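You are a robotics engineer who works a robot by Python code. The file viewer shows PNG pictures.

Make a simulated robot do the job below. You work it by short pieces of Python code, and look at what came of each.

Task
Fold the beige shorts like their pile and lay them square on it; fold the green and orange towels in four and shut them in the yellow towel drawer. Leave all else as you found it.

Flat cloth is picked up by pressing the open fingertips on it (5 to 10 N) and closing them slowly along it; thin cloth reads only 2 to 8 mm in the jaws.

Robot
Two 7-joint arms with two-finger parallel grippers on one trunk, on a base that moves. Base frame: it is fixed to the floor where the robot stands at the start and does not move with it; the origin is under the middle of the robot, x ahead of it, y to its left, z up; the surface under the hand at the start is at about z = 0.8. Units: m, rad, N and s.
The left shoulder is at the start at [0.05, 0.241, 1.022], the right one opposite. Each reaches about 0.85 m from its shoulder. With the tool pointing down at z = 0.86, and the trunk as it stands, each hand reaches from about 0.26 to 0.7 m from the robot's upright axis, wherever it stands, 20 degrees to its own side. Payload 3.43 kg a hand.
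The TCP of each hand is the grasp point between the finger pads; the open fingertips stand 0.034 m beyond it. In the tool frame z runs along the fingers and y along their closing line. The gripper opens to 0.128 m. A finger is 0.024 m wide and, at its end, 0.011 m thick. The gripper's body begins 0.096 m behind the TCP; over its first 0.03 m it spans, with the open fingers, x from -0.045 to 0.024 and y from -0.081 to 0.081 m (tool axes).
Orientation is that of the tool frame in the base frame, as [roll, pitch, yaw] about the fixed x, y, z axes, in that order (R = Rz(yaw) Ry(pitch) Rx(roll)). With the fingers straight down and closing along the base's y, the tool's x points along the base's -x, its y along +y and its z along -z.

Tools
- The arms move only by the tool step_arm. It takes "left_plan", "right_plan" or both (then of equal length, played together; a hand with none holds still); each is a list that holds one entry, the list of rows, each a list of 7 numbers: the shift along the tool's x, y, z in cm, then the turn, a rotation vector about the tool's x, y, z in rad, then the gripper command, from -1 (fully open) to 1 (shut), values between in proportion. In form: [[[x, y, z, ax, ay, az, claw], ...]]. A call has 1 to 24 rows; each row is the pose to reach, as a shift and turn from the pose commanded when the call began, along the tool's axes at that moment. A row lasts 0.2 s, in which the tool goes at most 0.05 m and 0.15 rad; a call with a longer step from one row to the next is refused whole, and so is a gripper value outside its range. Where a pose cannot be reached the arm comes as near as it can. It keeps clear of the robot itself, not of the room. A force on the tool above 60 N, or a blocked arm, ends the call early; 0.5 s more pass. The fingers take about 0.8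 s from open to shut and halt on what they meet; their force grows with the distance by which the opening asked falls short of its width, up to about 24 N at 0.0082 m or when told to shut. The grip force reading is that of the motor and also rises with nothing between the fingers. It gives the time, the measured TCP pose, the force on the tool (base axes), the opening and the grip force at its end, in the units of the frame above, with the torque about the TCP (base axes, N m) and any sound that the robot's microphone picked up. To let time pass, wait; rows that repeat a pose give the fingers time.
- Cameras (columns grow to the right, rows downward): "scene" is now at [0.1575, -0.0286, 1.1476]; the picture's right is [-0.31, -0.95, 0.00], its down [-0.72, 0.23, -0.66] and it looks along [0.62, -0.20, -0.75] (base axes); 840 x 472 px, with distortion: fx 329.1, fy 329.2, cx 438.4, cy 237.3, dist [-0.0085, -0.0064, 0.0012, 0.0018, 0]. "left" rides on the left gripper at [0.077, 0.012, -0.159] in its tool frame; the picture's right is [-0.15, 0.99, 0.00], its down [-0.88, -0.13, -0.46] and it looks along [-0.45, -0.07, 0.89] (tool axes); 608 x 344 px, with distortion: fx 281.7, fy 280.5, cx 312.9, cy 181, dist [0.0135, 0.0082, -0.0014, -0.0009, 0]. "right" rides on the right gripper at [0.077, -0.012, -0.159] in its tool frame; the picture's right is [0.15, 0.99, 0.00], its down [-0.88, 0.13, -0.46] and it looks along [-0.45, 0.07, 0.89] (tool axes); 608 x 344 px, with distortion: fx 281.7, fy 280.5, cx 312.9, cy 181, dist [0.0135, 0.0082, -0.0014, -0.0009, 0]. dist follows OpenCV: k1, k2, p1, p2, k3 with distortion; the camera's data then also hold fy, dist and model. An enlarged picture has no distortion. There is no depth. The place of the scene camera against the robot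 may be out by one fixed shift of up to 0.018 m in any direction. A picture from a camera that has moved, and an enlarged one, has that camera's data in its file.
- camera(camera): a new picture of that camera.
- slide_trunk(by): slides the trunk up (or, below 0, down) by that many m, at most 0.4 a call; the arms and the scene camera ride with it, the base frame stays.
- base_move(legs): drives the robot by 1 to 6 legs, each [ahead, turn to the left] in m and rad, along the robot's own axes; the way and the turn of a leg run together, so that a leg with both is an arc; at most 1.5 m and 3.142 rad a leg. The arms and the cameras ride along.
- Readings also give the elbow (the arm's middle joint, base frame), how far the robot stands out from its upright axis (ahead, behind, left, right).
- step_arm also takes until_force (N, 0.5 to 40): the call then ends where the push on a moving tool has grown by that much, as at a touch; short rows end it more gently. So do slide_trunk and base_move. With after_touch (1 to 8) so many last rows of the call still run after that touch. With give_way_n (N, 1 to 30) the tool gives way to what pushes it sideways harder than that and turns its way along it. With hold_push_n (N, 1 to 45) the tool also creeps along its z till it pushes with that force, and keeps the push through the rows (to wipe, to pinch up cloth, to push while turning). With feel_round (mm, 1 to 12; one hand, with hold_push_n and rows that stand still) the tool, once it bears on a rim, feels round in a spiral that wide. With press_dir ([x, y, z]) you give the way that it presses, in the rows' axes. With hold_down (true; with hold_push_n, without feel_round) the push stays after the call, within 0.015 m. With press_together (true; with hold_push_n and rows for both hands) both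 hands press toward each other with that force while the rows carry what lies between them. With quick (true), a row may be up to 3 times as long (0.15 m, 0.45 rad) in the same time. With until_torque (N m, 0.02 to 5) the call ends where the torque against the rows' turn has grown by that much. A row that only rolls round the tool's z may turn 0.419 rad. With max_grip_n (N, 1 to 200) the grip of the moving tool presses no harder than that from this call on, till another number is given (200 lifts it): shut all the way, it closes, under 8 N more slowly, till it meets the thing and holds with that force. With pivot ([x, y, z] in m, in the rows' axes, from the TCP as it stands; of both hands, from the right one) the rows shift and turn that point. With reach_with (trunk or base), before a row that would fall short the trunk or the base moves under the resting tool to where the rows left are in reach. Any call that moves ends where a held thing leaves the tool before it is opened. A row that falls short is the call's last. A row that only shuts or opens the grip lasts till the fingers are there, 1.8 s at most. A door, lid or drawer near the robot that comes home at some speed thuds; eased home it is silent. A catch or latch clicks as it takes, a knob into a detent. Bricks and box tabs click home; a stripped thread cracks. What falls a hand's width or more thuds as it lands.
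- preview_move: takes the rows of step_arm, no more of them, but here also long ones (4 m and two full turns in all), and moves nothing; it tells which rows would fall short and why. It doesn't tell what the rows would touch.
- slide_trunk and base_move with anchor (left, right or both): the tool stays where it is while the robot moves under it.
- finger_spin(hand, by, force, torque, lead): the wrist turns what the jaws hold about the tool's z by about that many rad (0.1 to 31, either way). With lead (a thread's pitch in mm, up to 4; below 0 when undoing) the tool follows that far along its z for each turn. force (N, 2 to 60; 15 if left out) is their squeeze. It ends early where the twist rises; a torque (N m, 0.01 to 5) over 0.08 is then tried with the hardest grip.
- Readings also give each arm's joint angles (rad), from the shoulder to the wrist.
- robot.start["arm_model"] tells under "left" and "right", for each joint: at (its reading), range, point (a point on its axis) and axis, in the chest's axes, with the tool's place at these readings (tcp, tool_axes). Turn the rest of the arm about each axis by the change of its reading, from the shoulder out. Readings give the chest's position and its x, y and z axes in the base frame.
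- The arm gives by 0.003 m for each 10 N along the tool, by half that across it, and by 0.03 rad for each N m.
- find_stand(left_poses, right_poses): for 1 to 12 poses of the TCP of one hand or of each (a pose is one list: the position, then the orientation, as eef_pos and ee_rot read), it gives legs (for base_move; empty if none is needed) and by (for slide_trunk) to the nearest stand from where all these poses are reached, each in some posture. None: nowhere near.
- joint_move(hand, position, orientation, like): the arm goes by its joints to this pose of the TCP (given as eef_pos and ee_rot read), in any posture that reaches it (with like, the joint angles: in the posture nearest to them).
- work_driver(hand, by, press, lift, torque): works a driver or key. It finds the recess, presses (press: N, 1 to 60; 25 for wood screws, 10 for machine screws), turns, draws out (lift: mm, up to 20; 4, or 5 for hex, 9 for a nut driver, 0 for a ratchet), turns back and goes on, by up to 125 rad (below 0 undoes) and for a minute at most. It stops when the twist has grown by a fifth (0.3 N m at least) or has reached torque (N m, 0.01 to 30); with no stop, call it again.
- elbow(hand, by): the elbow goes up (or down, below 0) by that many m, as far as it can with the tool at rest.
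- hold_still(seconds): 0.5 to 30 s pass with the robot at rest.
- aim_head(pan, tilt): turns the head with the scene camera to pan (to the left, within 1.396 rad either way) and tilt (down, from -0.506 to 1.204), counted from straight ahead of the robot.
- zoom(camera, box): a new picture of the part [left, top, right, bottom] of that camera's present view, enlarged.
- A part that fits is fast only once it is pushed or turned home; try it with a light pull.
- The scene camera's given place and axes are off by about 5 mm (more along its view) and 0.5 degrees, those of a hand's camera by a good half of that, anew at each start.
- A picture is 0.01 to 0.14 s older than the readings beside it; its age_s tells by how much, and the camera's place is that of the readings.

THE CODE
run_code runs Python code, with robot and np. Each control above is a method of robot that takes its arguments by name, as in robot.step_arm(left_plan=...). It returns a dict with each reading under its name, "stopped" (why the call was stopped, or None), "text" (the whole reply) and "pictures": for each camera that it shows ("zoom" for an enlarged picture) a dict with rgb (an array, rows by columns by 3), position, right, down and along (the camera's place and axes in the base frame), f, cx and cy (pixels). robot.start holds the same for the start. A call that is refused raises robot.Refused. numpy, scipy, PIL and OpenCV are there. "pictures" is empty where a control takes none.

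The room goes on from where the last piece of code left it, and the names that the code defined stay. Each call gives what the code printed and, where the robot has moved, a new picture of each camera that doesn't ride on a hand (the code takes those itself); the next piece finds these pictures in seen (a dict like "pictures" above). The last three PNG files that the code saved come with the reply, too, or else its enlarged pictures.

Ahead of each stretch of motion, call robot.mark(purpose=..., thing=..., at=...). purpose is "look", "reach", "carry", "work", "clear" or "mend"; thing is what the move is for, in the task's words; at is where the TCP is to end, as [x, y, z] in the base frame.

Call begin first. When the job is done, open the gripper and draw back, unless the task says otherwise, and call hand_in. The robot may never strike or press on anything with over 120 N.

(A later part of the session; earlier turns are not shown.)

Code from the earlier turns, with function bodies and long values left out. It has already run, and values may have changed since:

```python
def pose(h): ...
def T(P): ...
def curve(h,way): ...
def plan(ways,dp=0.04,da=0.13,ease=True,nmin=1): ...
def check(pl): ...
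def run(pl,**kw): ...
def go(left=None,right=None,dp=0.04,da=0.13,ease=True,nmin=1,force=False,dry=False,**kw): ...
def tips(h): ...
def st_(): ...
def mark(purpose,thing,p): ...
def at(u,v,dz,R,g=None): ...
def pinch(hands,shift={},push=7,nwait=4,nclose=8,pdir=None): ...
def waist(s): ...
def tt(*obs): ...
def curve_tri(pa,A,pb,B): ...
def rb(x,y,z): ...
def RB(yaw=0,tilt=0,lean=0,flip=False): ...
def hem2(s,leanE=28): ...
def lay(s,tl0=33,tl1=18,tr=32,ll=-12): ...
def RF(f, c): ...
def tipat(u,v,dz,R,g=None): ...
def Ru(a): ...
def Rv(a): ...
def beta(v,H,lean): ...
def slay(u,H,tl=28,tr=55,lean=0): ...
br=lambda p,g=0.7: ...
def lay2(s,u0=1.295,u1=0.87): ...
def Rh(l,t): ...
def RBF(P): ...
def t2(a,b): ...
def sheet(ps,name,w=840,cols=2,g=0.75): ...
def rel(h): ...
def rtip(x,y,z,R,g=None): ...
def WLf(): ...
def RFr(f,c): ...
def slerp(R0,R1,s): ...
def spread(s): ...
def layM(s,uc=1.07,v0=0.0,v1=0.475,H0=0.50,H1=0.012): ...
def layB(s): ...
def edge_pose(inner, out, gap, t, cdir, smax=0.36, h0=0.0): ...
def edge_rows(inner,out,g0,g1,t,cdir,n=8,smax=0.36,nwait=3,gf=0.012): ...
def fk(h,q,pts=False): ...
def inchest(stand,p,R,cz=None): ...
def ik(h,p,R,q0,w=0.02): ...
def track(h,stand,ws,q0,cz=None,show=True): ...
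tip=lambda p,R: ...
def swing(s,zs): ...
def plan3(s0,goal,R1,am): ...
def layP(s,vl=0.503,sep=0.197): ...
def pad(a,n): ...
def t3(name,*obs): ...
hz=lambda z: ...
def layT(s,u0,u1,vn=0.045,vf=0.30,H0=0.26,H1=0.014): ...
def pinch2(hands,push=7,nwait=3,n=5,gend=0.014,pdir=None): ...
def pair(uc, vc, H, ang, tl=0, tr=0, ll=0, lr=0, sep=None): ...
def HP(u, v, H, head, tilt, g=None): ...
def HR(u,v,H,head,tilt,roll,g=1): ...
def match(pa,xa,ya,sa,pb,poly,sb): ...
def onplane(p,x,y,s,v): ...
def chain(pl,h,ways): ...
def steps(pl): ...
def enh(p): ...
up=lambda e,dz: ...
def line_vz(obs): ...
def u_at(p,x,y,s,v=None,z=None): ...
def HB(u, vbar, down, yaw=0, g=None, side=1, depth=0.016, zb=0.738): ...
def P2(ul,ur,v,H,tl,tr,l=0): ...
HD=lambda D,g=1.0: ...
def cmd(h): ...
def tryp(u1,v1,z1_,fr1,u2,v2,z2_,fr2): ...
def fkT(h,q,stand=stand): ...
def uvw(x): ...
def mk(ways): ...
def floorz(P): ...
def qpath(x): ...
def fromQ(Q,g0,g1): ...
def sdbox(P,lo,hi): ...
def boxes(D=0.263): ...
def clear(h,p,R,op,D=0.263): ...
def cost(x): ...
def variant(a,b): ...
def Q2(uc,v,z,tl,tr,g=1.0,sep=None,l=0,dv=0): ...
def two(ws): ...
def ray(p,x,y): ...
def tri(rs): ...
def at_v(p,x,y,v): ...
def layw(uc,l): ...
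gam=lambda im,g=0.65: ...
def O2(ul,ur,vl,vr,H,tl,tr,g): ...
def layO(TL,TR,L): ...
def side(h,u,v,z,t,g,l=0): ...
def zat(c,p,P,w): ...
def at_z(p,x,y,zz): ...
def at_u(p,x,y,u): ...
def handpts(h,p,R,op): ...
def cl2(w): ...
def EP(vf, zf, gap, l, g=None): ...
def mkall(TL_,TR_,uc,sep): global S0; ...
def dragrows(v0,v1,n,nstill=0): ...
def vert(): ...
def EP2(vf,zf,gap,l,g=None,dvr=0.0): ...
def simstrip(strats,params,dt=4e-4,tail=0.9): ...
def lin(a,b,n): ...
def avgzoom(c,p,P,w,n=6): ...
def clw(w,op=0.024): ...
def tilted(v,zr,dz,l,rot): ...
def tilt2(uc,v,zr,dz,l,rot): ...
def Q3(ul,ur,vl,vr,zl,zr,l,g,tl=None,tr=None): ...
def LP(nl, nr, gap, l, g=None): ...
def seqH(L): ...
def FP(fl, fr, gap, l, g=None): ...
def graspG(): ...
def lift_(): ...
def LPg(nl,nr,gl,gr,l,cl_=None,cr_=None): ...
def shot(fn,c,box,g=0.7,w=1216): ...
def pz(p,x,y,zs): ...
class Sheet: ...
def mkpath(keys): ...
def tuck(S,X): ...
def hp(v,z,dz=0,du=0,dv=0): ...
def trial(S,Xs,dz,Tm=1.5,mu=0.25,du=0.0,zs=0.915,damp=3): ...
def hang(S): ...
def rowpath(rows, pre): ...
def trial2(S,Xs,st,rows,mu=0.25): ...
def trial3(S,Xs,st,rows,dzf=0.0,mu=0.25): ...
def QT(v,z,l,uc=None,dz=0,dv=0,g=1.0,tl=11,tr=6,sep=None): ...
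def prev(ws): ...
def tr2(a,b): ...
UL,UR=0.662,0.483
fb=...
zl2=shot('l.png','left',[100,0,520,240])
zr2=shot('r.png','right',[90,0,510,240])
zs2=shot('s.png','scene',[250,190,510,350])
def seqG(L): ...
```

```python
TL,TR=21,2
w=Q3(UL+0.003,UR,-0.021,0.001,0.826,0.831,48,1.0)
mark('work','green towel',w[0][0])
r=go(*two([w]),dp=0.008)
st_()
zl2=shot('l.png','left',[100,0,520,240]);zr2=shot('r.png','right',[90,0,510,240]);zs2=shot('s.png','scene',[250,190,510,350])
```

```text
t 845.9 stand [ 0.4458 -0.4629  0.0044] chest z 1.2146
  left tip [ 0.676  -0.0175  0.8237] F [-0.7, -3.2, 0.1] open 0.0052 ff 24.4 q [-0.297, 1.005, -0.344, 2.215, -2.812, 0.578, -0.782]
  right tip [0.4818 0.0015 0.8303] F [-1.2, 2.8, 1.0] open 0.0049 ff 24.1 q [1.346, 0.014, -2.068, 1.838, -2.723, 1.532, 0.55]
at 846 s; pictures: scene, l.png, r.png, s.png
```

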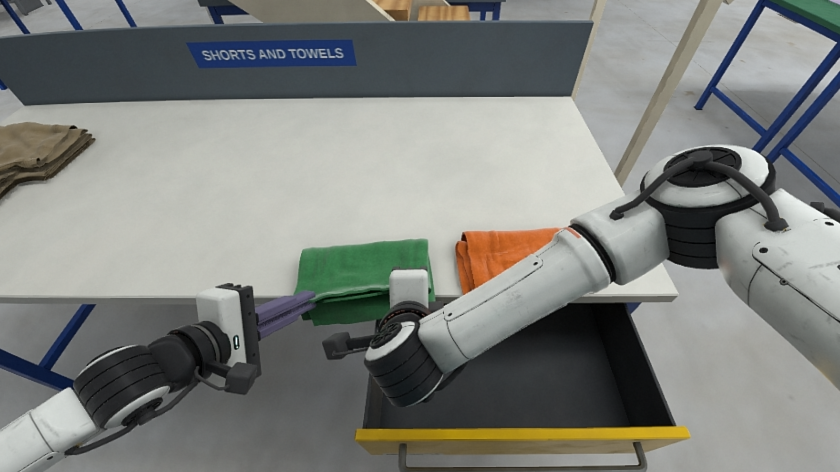

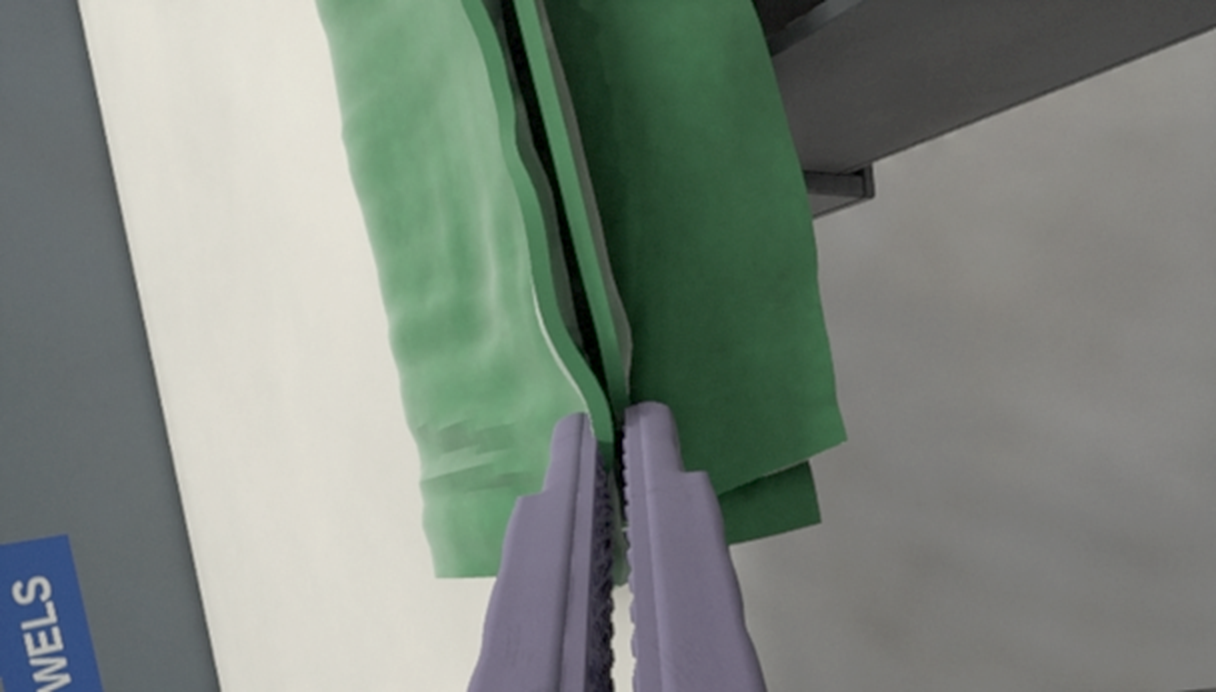

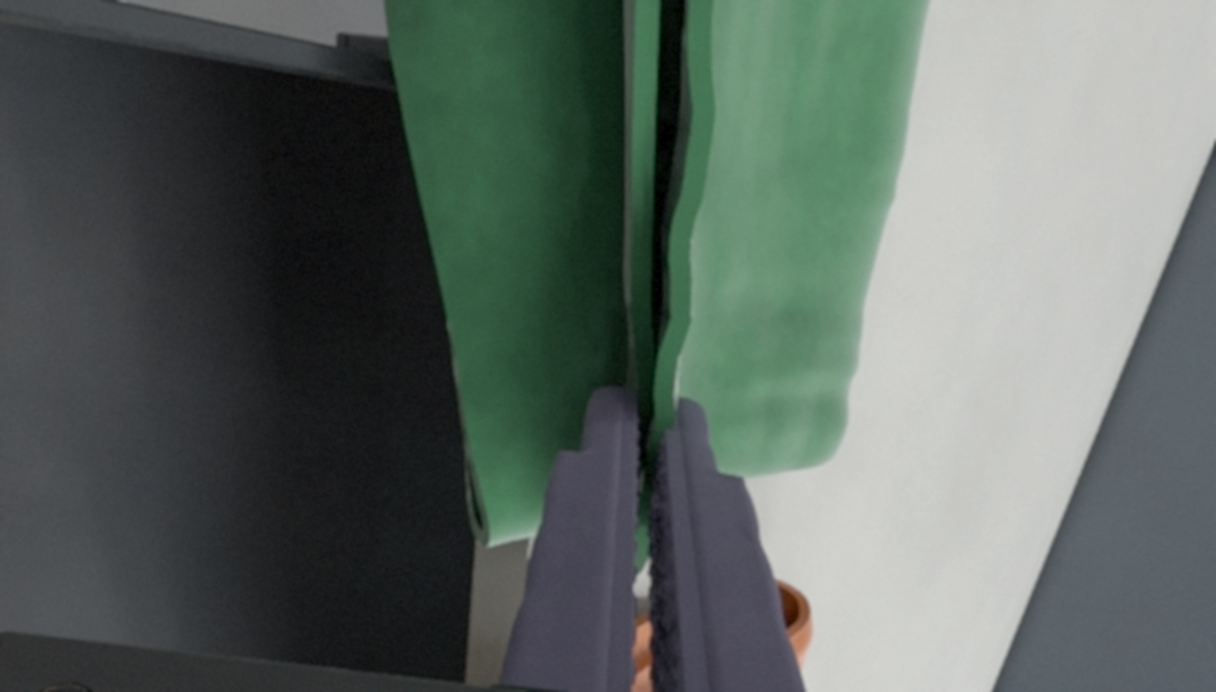

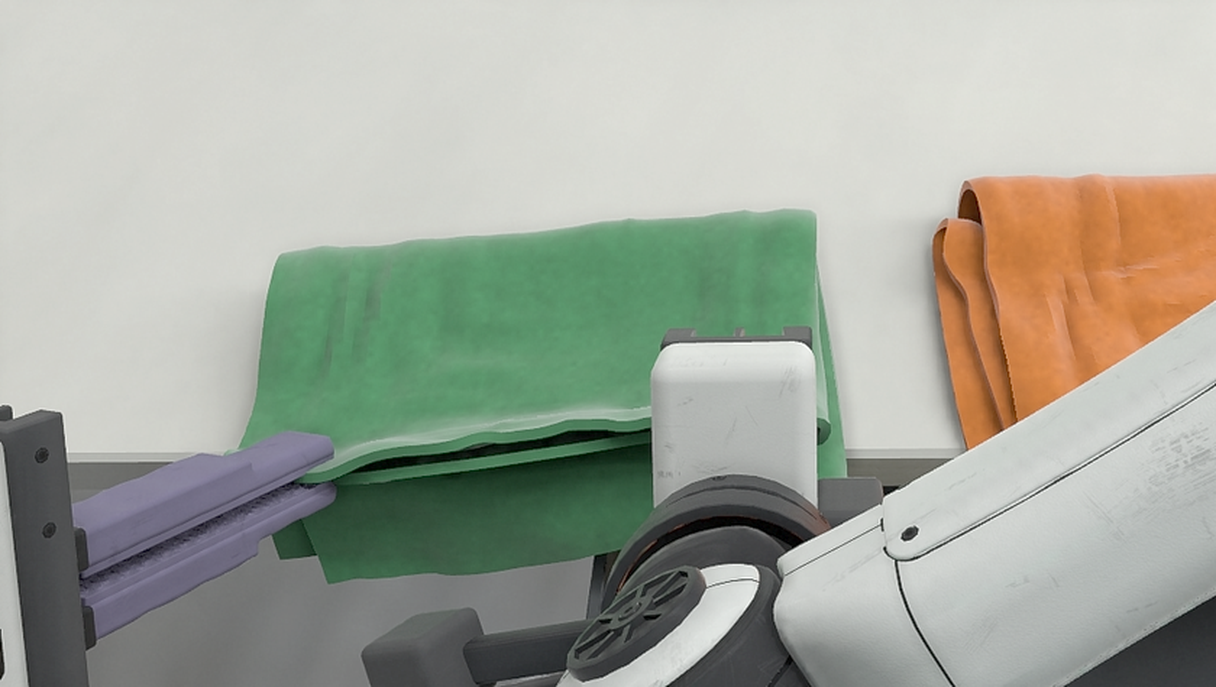

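```python
UL,UR=0.660,0.481
rp=[Q3(0.662,0.482,0.02,0.035,0.875,0.878,42,1.0,18,3),Q3(0.658,0.480,0.09,0.10,0.925,0.928,32,1.0,15,4),Q3(0.656,0.478,0.15,0.155,0.925,0.928,26,1.0,13,5),Q3(0.655,0.478,0.181,0.188,0.917,0.922,24,1.0,12,5)]
mark('mend','green towel',rp[-1][0][0])
go(*two(rp),dp=0.022,dry=True)
r=go(*two(rp),dp=0.022)
st_()
zl2=shot('l.png','left',[100,0,608,290]);zr2=shot('r.png','right',[0,0,508,290]);zs2=shot('s.png','scene',[270,220,490,350])
```

```text
12 rows: every row is in reach
t 848.8 stand [ 0.4458 -0.4629  0.0044] chest z 1.2137
  left tip [0.6663 0.1821 0.9145] F [-1.3, -3.0, -0.5] open 0.0052 ff 23.6 q [0.934, 0.55, -0.682, 1.419, -2.232, 1.45, -1.121]
  right tip [0.4729 0.1886 0.9211] F [-0.7, 2.1, 0.8] open 0.0047 ff 23.9 q [1.525, 0.01, -1.663, 0.995, -1.881, 1.168, -0.522]
at 849 s; pictures: scene, l.png, r.png, s.png
```

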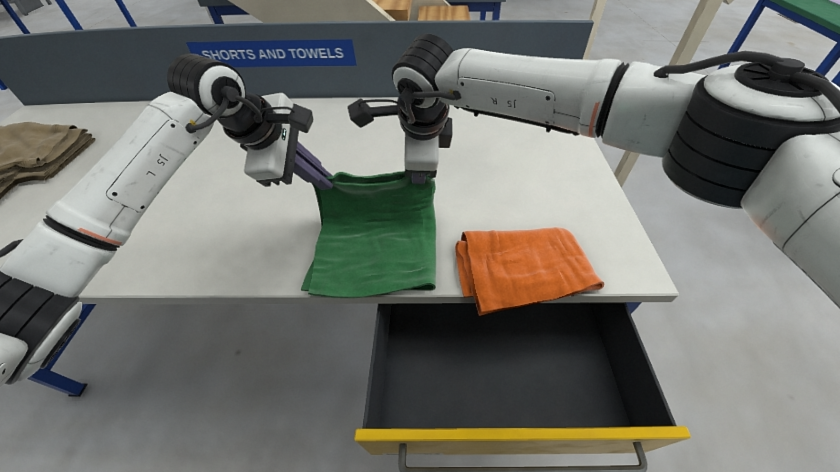

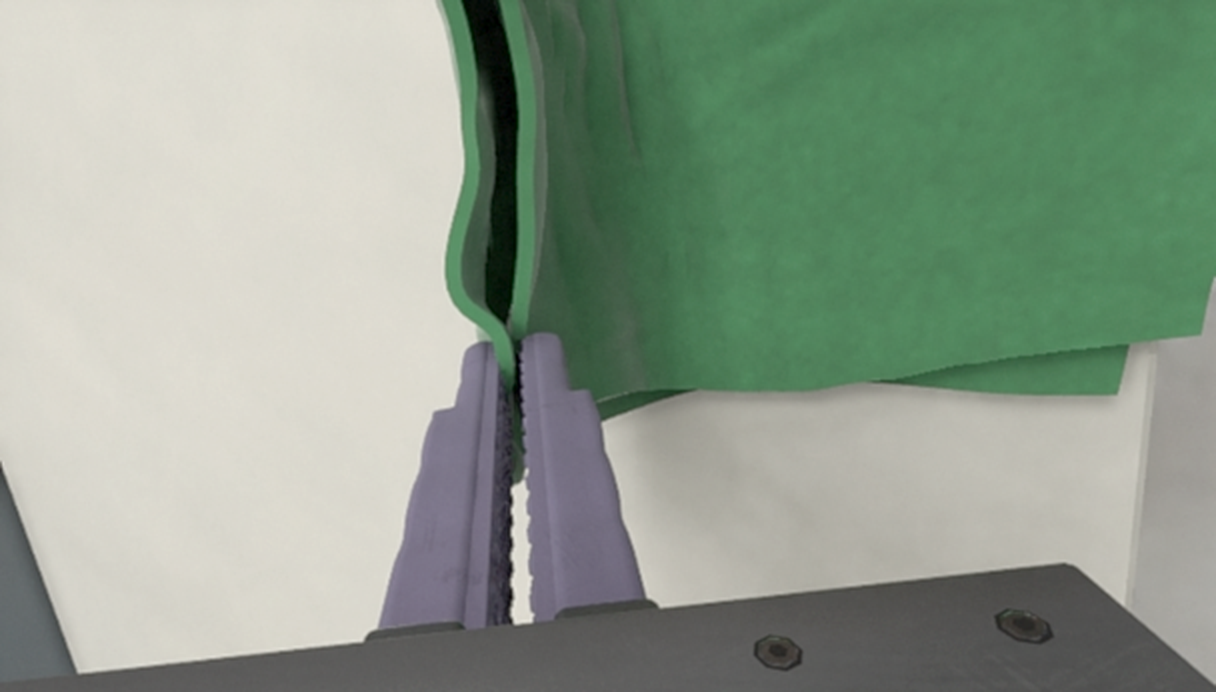

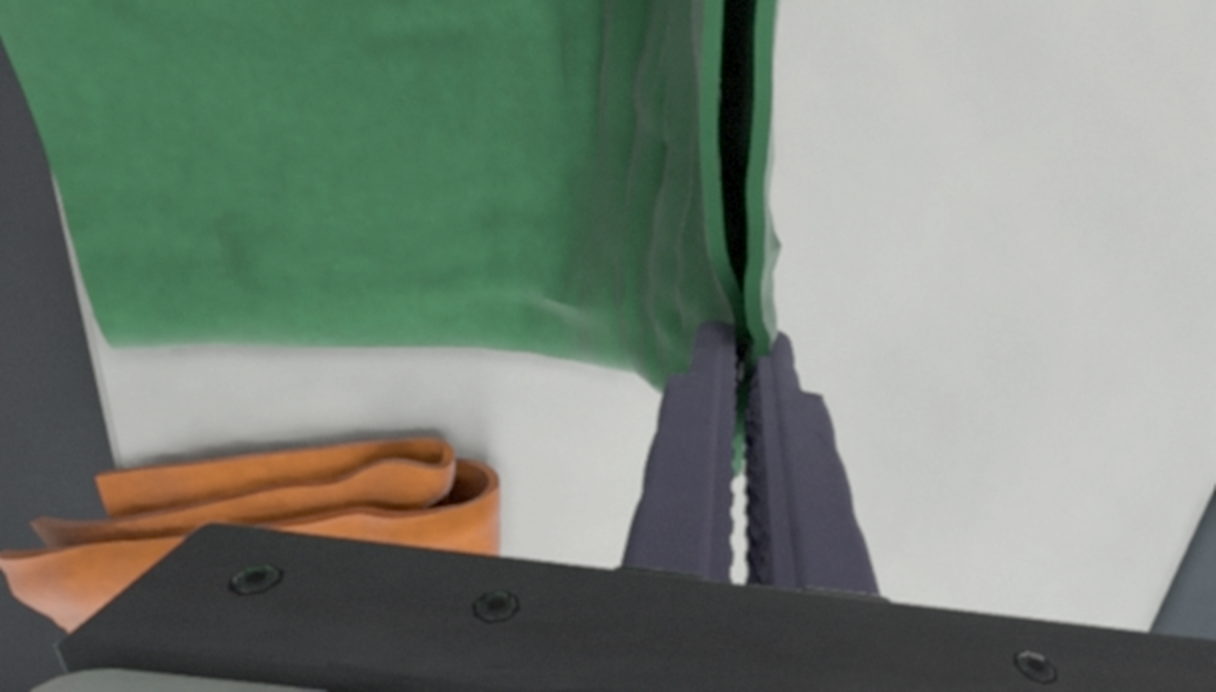

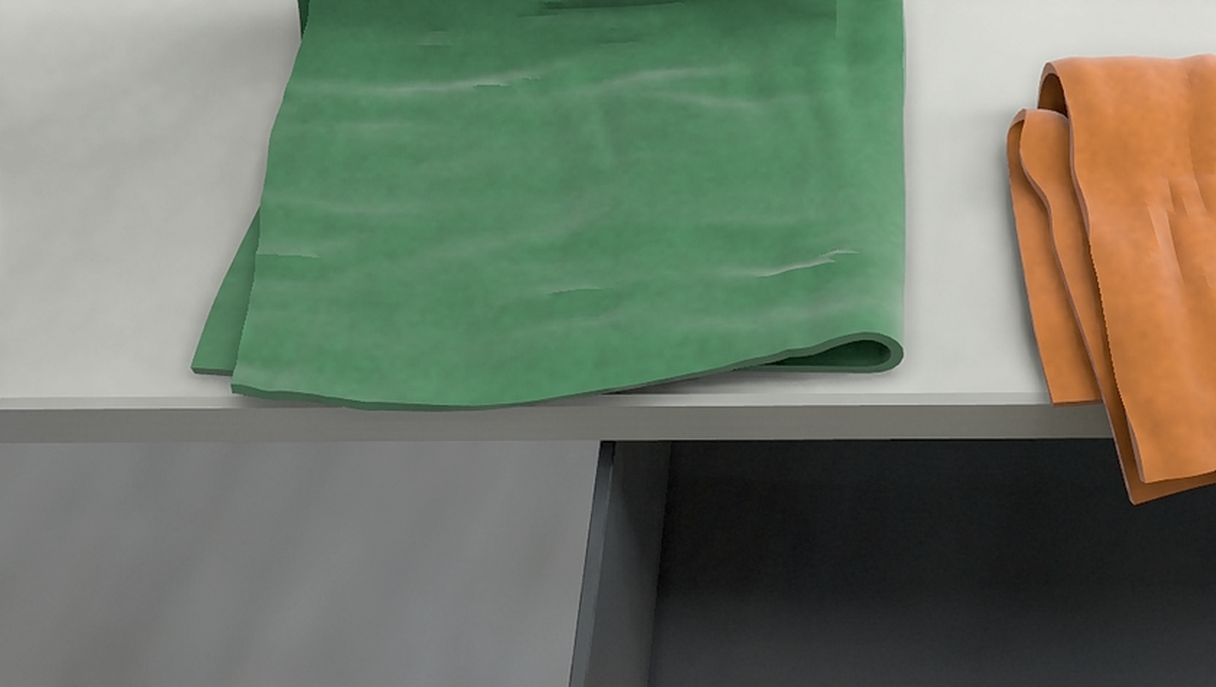

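```python
for q in [(192,372),(233,391),(320,402),(420,408),(600,392),(800,370),(885,370)]: print('S',q,pz(zs2,*q,(0.801,0.805)))
fb=[Q3(0.657,0.480,0.165,0.175,0.897,0.901,28,1.0,13,5),Q3(0.659,0.481,0.118,0.13,0.88,0.883,33,1.0,15,4),Q3(UL,UR,0.072,0.085,0.868,0.871,38,1.0,17,3),Q3(UL,UR,0.035,0.048,0.86,0.862,42,1.0,18,2)]
mark('work','green towel',fb[-1][0][0])
go(*two(fb),dp=0.018,dry=True)
r=go(*two(fb),dp=0.018)
st_()
zl2=shot('l.png','left',[100,0,520,240]);zr2=shot('r.png','right',[90,0,510,240]);zs2=shot('s.png','scene',[250,190,510,350])
```

```text
S (192, 372) [array([0.702, 0.012, 0.801]), array([0.7  , 0.01 , 0.805])]
S (233, 391) [array([0.686, 0.005, 0.801]), array([0.684, 0.002, 0.805])]
S (320, 402) [array([ 0.654, -0.   ,  0.801]), array([ 0.653, -0.002,  0.805])]
S (420, 408) [array([ 0.619, -0.003,  0.801]), array([ 0.618, -0.005,  0.805])]
S (600, 392) [array([0.557, 0.003, 0.801]), array([0.556, 0.001, 0.805])]
S (800, 370) [array([0.487, 0.012, 0.801]), array([0.487, 0.009, 0.805])]
S (885, 370) [array([0.457, 0.011, 0.801]), array([0.457, 0.009, 0.805])]
10 rows: every row is in reach
t 851.6 stand [ 0.4458 -0.463   0.0044] chest z 1.2133
  left tip [0.6711 0.038  0.8573] F [0.5, -3.5, 0.0] open 0.0052 ff 23.9 q [0.133, 0.969, -0.489, 2.155, -2.522, 0.901, -0.859]
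  right tip [0.4787 0.0482 0.8614] F [-2.0, 2.0, 0.4] open 0.0049 ff 23.6 q [1.431, 0.098, -1.925, 1.766, -2.529, 1.396, 0.342]
at 852 s; pictures: scene, l.png, r.png, s.png
```

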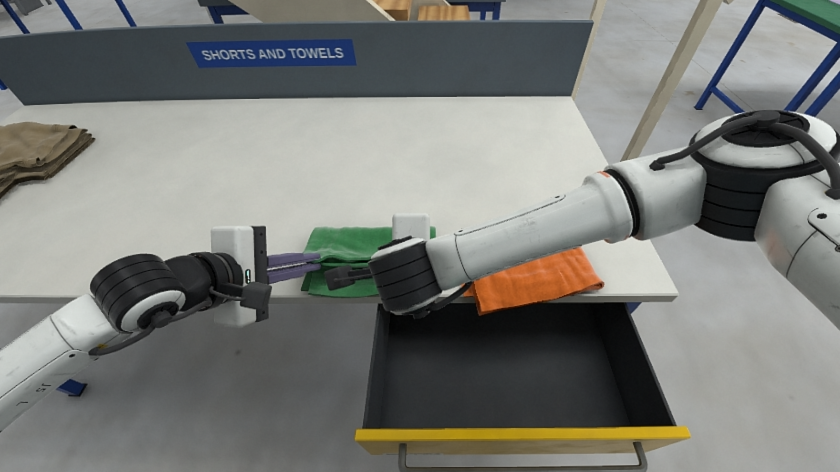

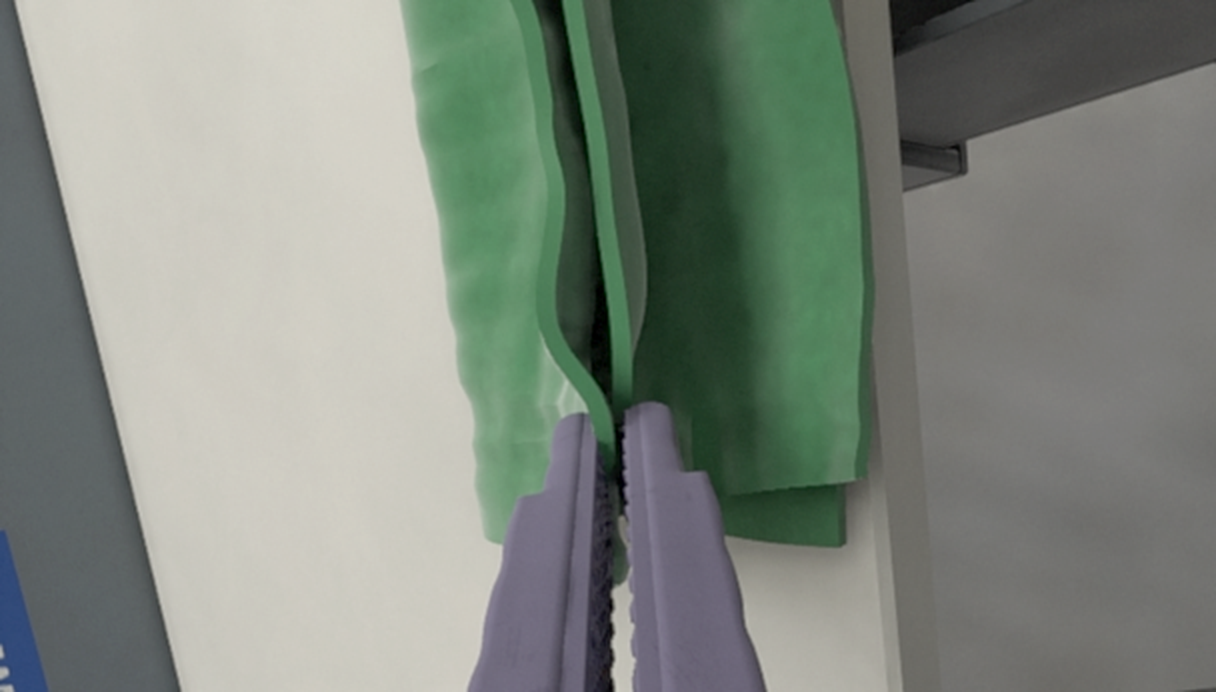

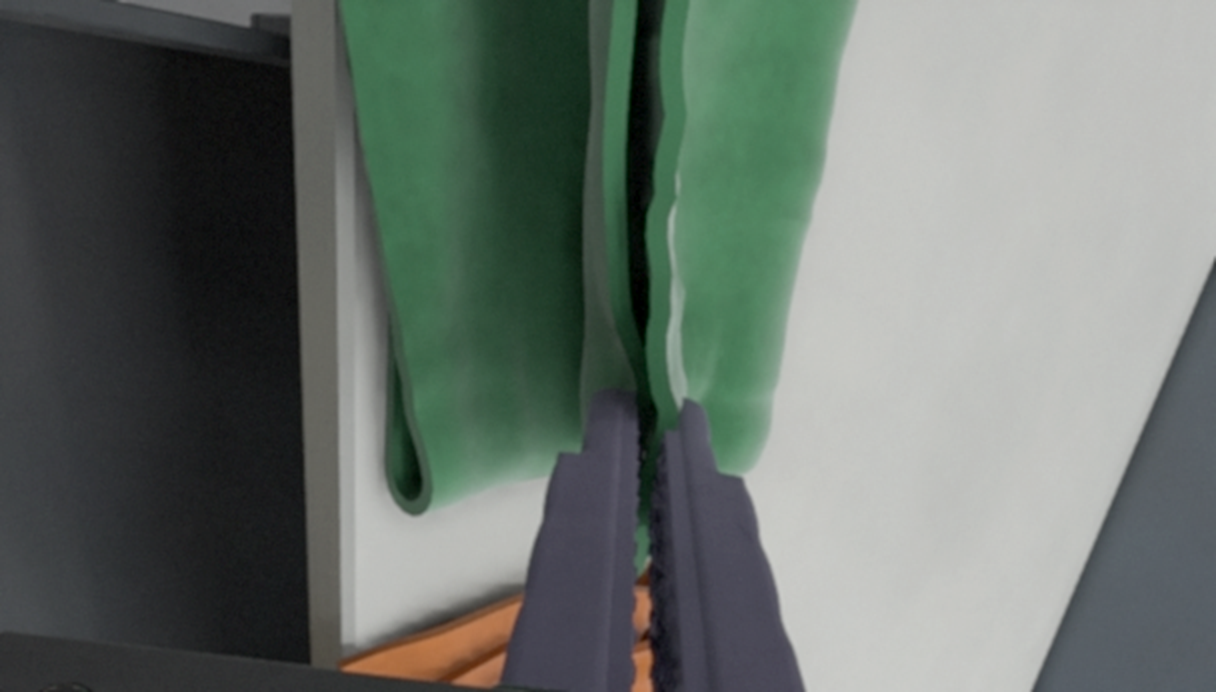

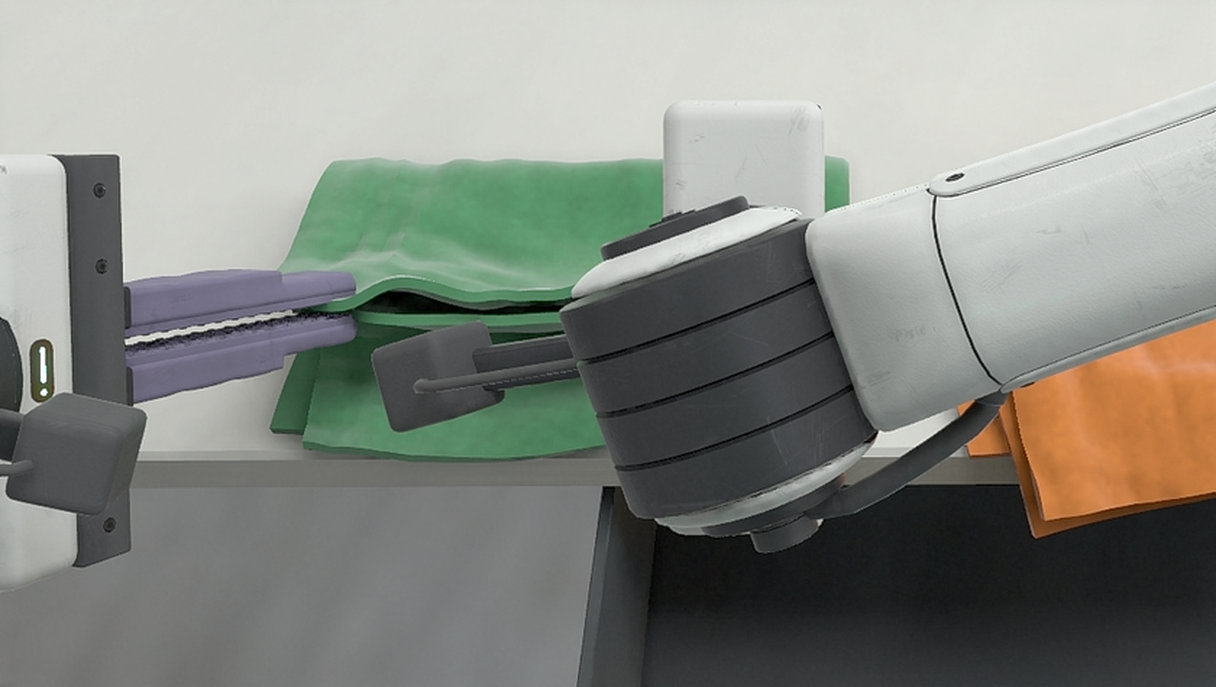

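```python
print('fold-left',tr2((zs2,330,163),(zl2,488,540)),pz(zs2,330,163,(0.82,0.83)),pz(zs2,600,162,(0.82,0.83)),pz(zs2,845,160,(0.82,0.83)))
print('R fold',pz(zr2,770,430,(0.82,0.83,0.84)),pz(zr2,857,0,(0.82,0.83,0.84)))
print('L fold',pz(zl2,480,480,(0.82,0.83,0.84)),pz(zl2,402,0,(0.82,0.83,0.84)))
print('hem',pz(zs2,303,448,(0.805,)),pz(zs2,272,432,(0.802,)),pz(zs2,450,461,(0.802,)),pz(zr2,388,440,(0.802,)),pz(zl2,872,330,(0.802,)))
```

```text
fold-left (array([0.6954, 0.1367, 0.836 ]), 0.0008) [array([0.704, 0.152, 0.82 ]), array([0.699, 0.143, 0.83 ])] [array([0.572, 0.151, 0.82 ]), array([0.57 , 0.142, 0.83 ])] [array([0.453, 0.152, 0.82 ]), array([0.452, 0.143, 0.83 ])]
R fold [array([0.453, 0.159, 0.82 ]), array([0.459, 0.145, 0.83 ]), array([0.464, 0.131, 0.84 ])] [array([0.595, 0.155, 0.82 ]), array([0.593, 0.141, 0.83 ]), array([0.59 , 0.128, 0.84 ])]
L fold [array([0.675, 0.158, 0.82 ]), array([0.673, 0.143, 0.83 ]), array([0.671, 0.129, 0.84 ])] [array([0.498, 0.156, 0.82 ]), array([0.506, 0.142, 0.83 ]), array([0.514, 0.127, 0.84 ])]
hem [array([0.684, 0.001, 0.805])] [array([0.701, 0.011, 0.802])] [array([ 0.621, -0.004,  0.802])] [array([0.463, 0.011, 0.802])] [array([ 0.64 , -0.006,  0.802])]
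at 852 s; pictures: none, as the robot has not moved
```

```python
fb=[Q3(UL+0.001,UR,0.023,0.037,0.856,0.858,44,1.0,19,2),Q3(UL+0.002,UR,0.012,0.025,0.832,0.836,47,1.0,20,2),Q3(UL+0.002,UR,-0.008,-0.004,0.825,0.830,48,1.0,21,2)]
mark('work','green towel',fb[-1][0][0])
r=go(*two(fb),dp=0.01)
st_()
zl2=shot('l.png','left',[100,0,520,240]);zr2=shot('r.png','right',[90,0,510,240]);zs2=shot('s.png','scene',[250,190,510,350])
```

```text
t 853.8 stand [ 0.4458 -0.463   0.0044] chest z 1.2134
  left tip [ 0.6733 -0.0046  0.8218] F [-0.2, -3.8, -0.6] open 0.0052 ff 23.9 q [-0.267, 0.93, -0.316, 2.178, -2.719, 0.606, -0.922]
  right tip [ 0.4797 -0.0032  0.8294] F [-1.6, 2.8, 0.4] open 0.0049 ff 23.5 q [1.332, 0.019, -2.061, 1.852, -2.735, 1.557, 0.55]
at 854 s; pictures: scene, l.png, r.png, s.png
```

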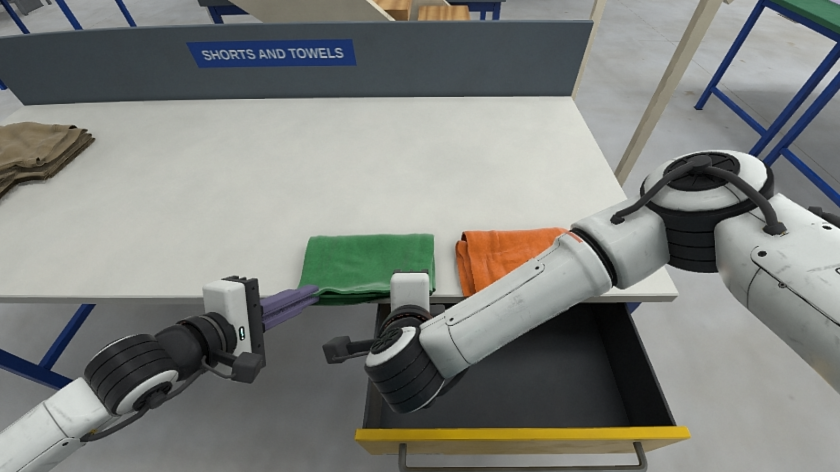

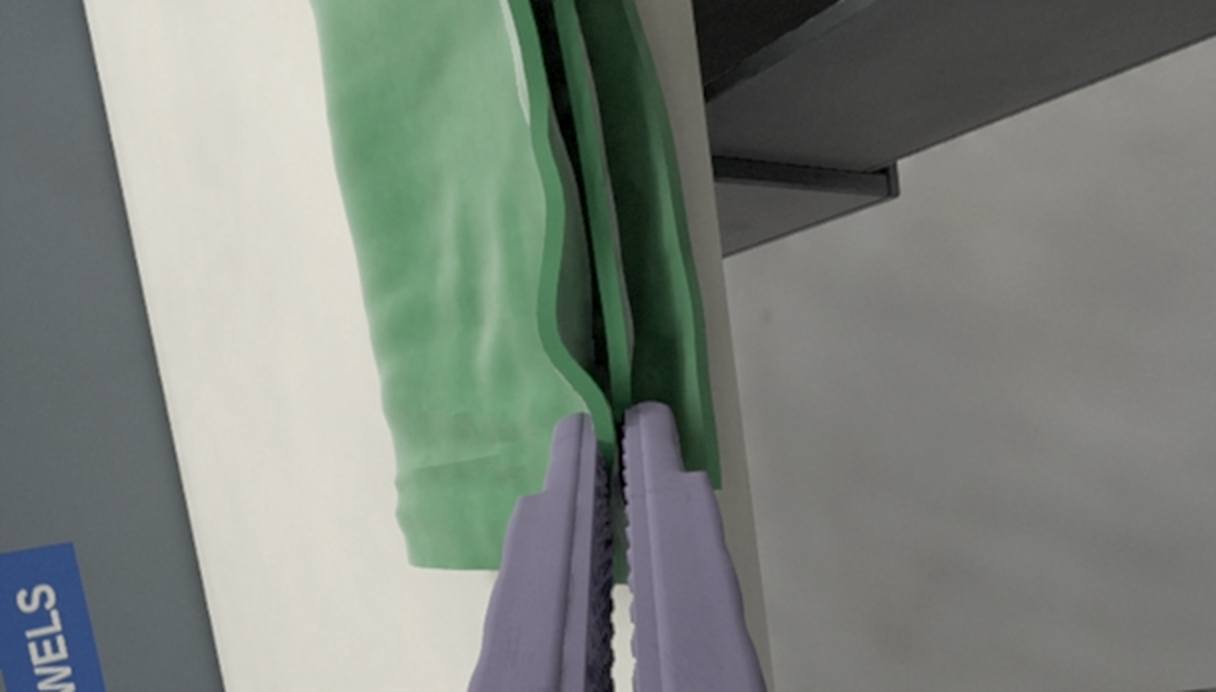

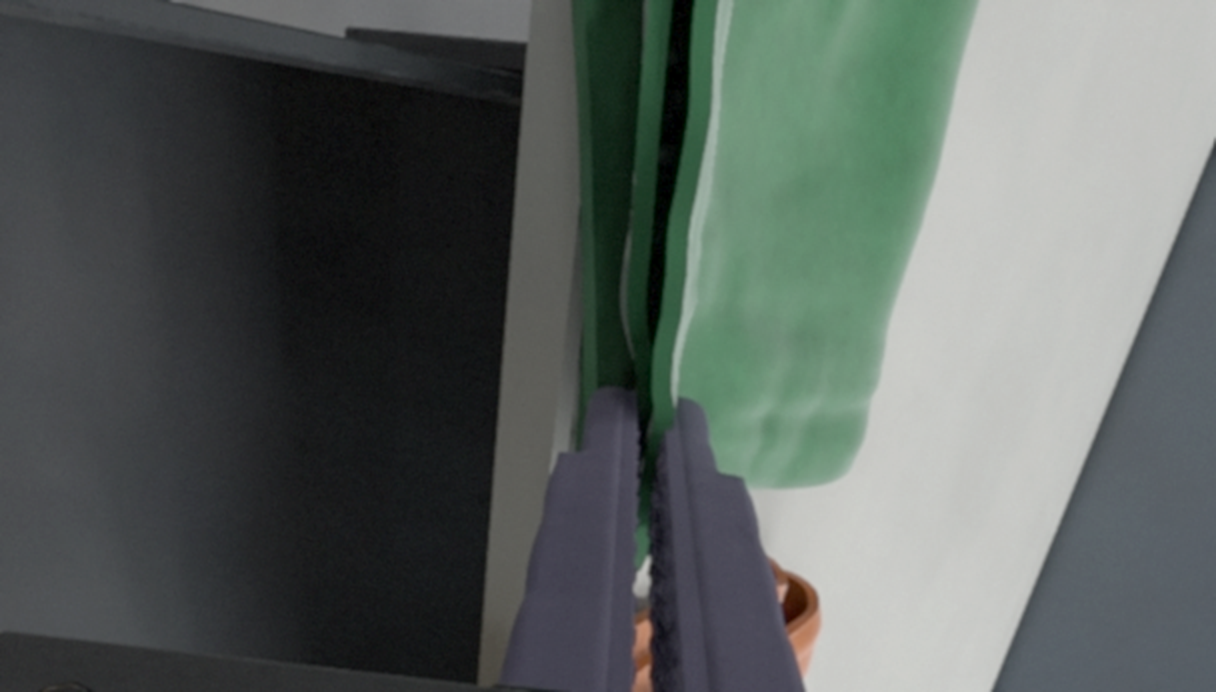

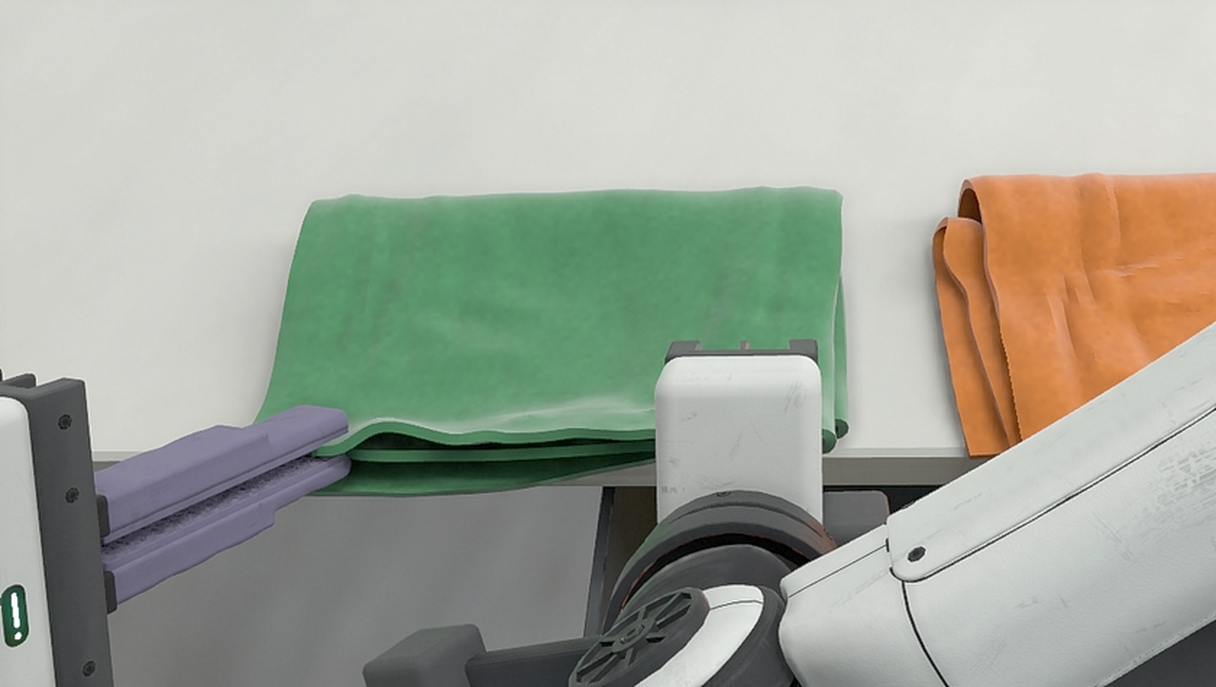

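```python
print('tips',T(tip(*pose('left'))),T(tip(*pose('right'))))
print('low hem S',[pz(zs2,*q,(0.801,)) for q in ((315,494),(420,496),(520,487),(600,472),(650,460),(842,437))])
print('low hem L',[pz(zl2,*q,(0.801,)) for q in ((635,0),(675,150),(705,320),(720,488))])
print('low hem R',[pz(zr2,*q,(0.801,)) for q in ((573,0),(580,200),(580,400))])
print('top inner',pz(zs2,360,460,(0.826,)),pz(zs2,500,461,(0.826,0.83)),pz(zs2,640,447,(0.835,)),'outer',pz(zs2,325,455,(0.835,)),pz(zs2,500,443,(0.835,)),pz(zs2,640,438,(0.84,)),'spine',pz(zs2,828,445,(0.84,)))
print('top inner R',[pz(zr2,*q,(0.826,0.832)) for q in ((647,0),(628,280))],'L',[pz(zl2,*q,(0.822,0.828)) for q in ((577,0),(628,330))])
print('fold',pz(zs2,315,200,(0.822,)),pz(zs2,600,190,(0.822,)),pz(zs2,838,190,(0.822,)))
zs3=shot('s.png','scene',[380,250,480,310])
```

```text
tips [ 0.662  -0.0078  0.8245] [ 0.4815 -0.0033  0.8294]
low hem S [[array([ 0.675, -0.018,  0.801])], [array([ 0.631, -0.02 ,  0.801])], [array([ 0.589, -0.016,  0.801])], [array([ 0.557, -0.009,  0.801])], [array([ 0.536, -0.003,  0.801])], [array([0.454, 0.008, 0.801])]]
low hem L [[array([ 0.552, -0.01 ,  0.801])], [array([ 0.591, -0.018,  0.801])], [array([ 0.634, -0.021,  0.801])], [array([ 0.678, -0.019,  0.801])]]
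low hem R [[array([ 0.572, -0.013,  0.801])], [array([ 0.532, -0.005,  0.801])], [array([0.48 , 0.003, 0.801])]]
top inner [array([ 0.65 , -0.017,  0.826])] [array([ 0.593, -0.018,  0.826]), array([ 0.591, -0.02 ,  0.83 ])] [array([ 0.535, -0.017,  0.835])] outer [array([ 0.661, -0.02 ,  0.835])] [array([ 0.591, -0.015,  0.835])] [array([ 0.534, -0.016,  0.84 ])] spine [array([ 0.459, -0.019,  0.84 ])]
top inner R [[array([ 0.572, -0.018,  0.826]), array([ 0.571, -0.024,  0.832])], [array([ 0.519, -0.012,  0.826]), array([ 0.52 , -0.019,  0.832])]] L [[array([ 0.557, -0.013,  0.822]), array([ 0.562, -0.021,  0.828])], [array([ 0.635, -0.016,  0.822]), array([ 0.636, -0.023,  0.828])]]
fold [array([0.705, 0.126, 0.822])] [array([0.57 , 0.132, 0.822])] [array([0.456, 0.131, 0.822])]
at 854 s; pictures: s.png
```

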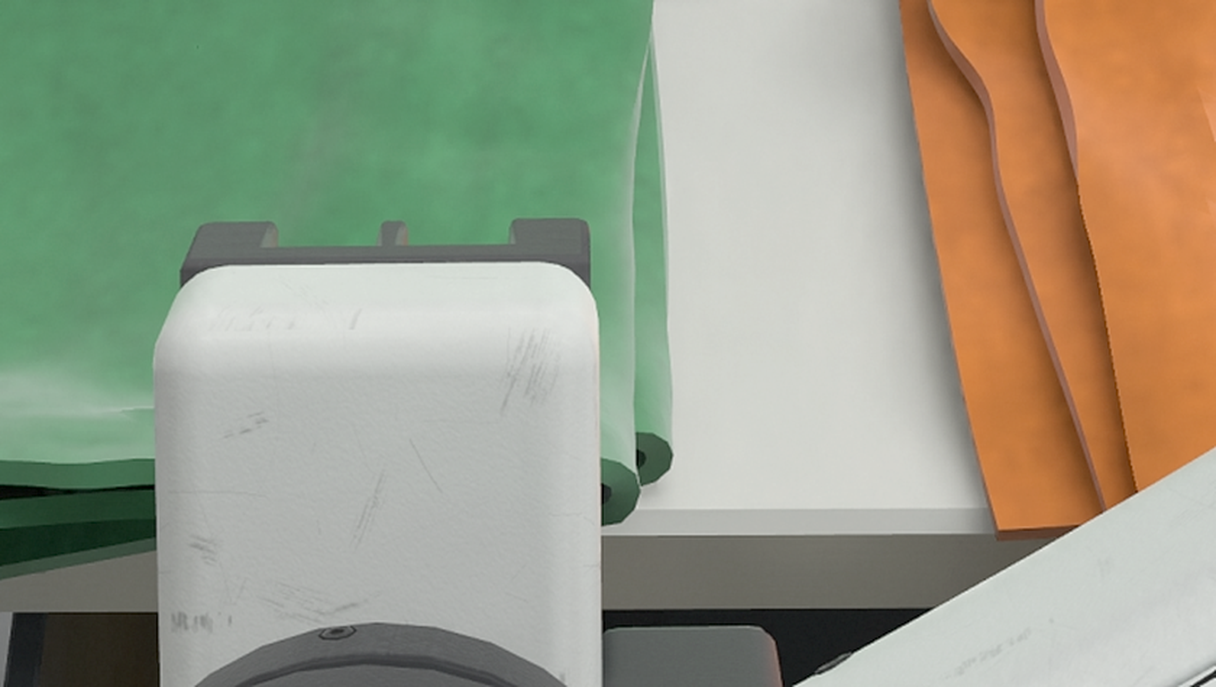

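```python
def R1(u,v,z,l=48,g=1.0): return Q3(UL,u,0,v,0.83,z,l,g,TL,TR)[1]
ws=[R1(0.483,0.012,0.832),R1(0.486,0.033,0.829)]
mark('work','green towel',ws[-1][0])
r=go(right=ws,dp=0.012)
st_()
zl2=shot('l.png','left',[100,0,520,240]);zr2=shot('r.png','right',[90,0,510,240]);zs2=shot('s.png','scene',[250,190,510,350])
```

```text
t 854.9 stand [ 0.4458 -0.463   0.0044] chest z 1.2134
  left tip [ 0.6731 -0.0046  0.8218] F [-0.2, -4.2, -0.6] open 0.0052 ff 23.9 q [-0.265, 0.93, -0.318, 2.178, -2.721, 0.606, -0.92]
  right tip [0.4848 0.0335 0.8285] F [-1.9, 3.3, 2.2] open 0.0049 ff 24.3 q [1.349, 0.026, -2.042, 1.744, -2.714, 1.452, 0.485]
at 855 s; pictures: scene, l.png, r.png, s.png
```

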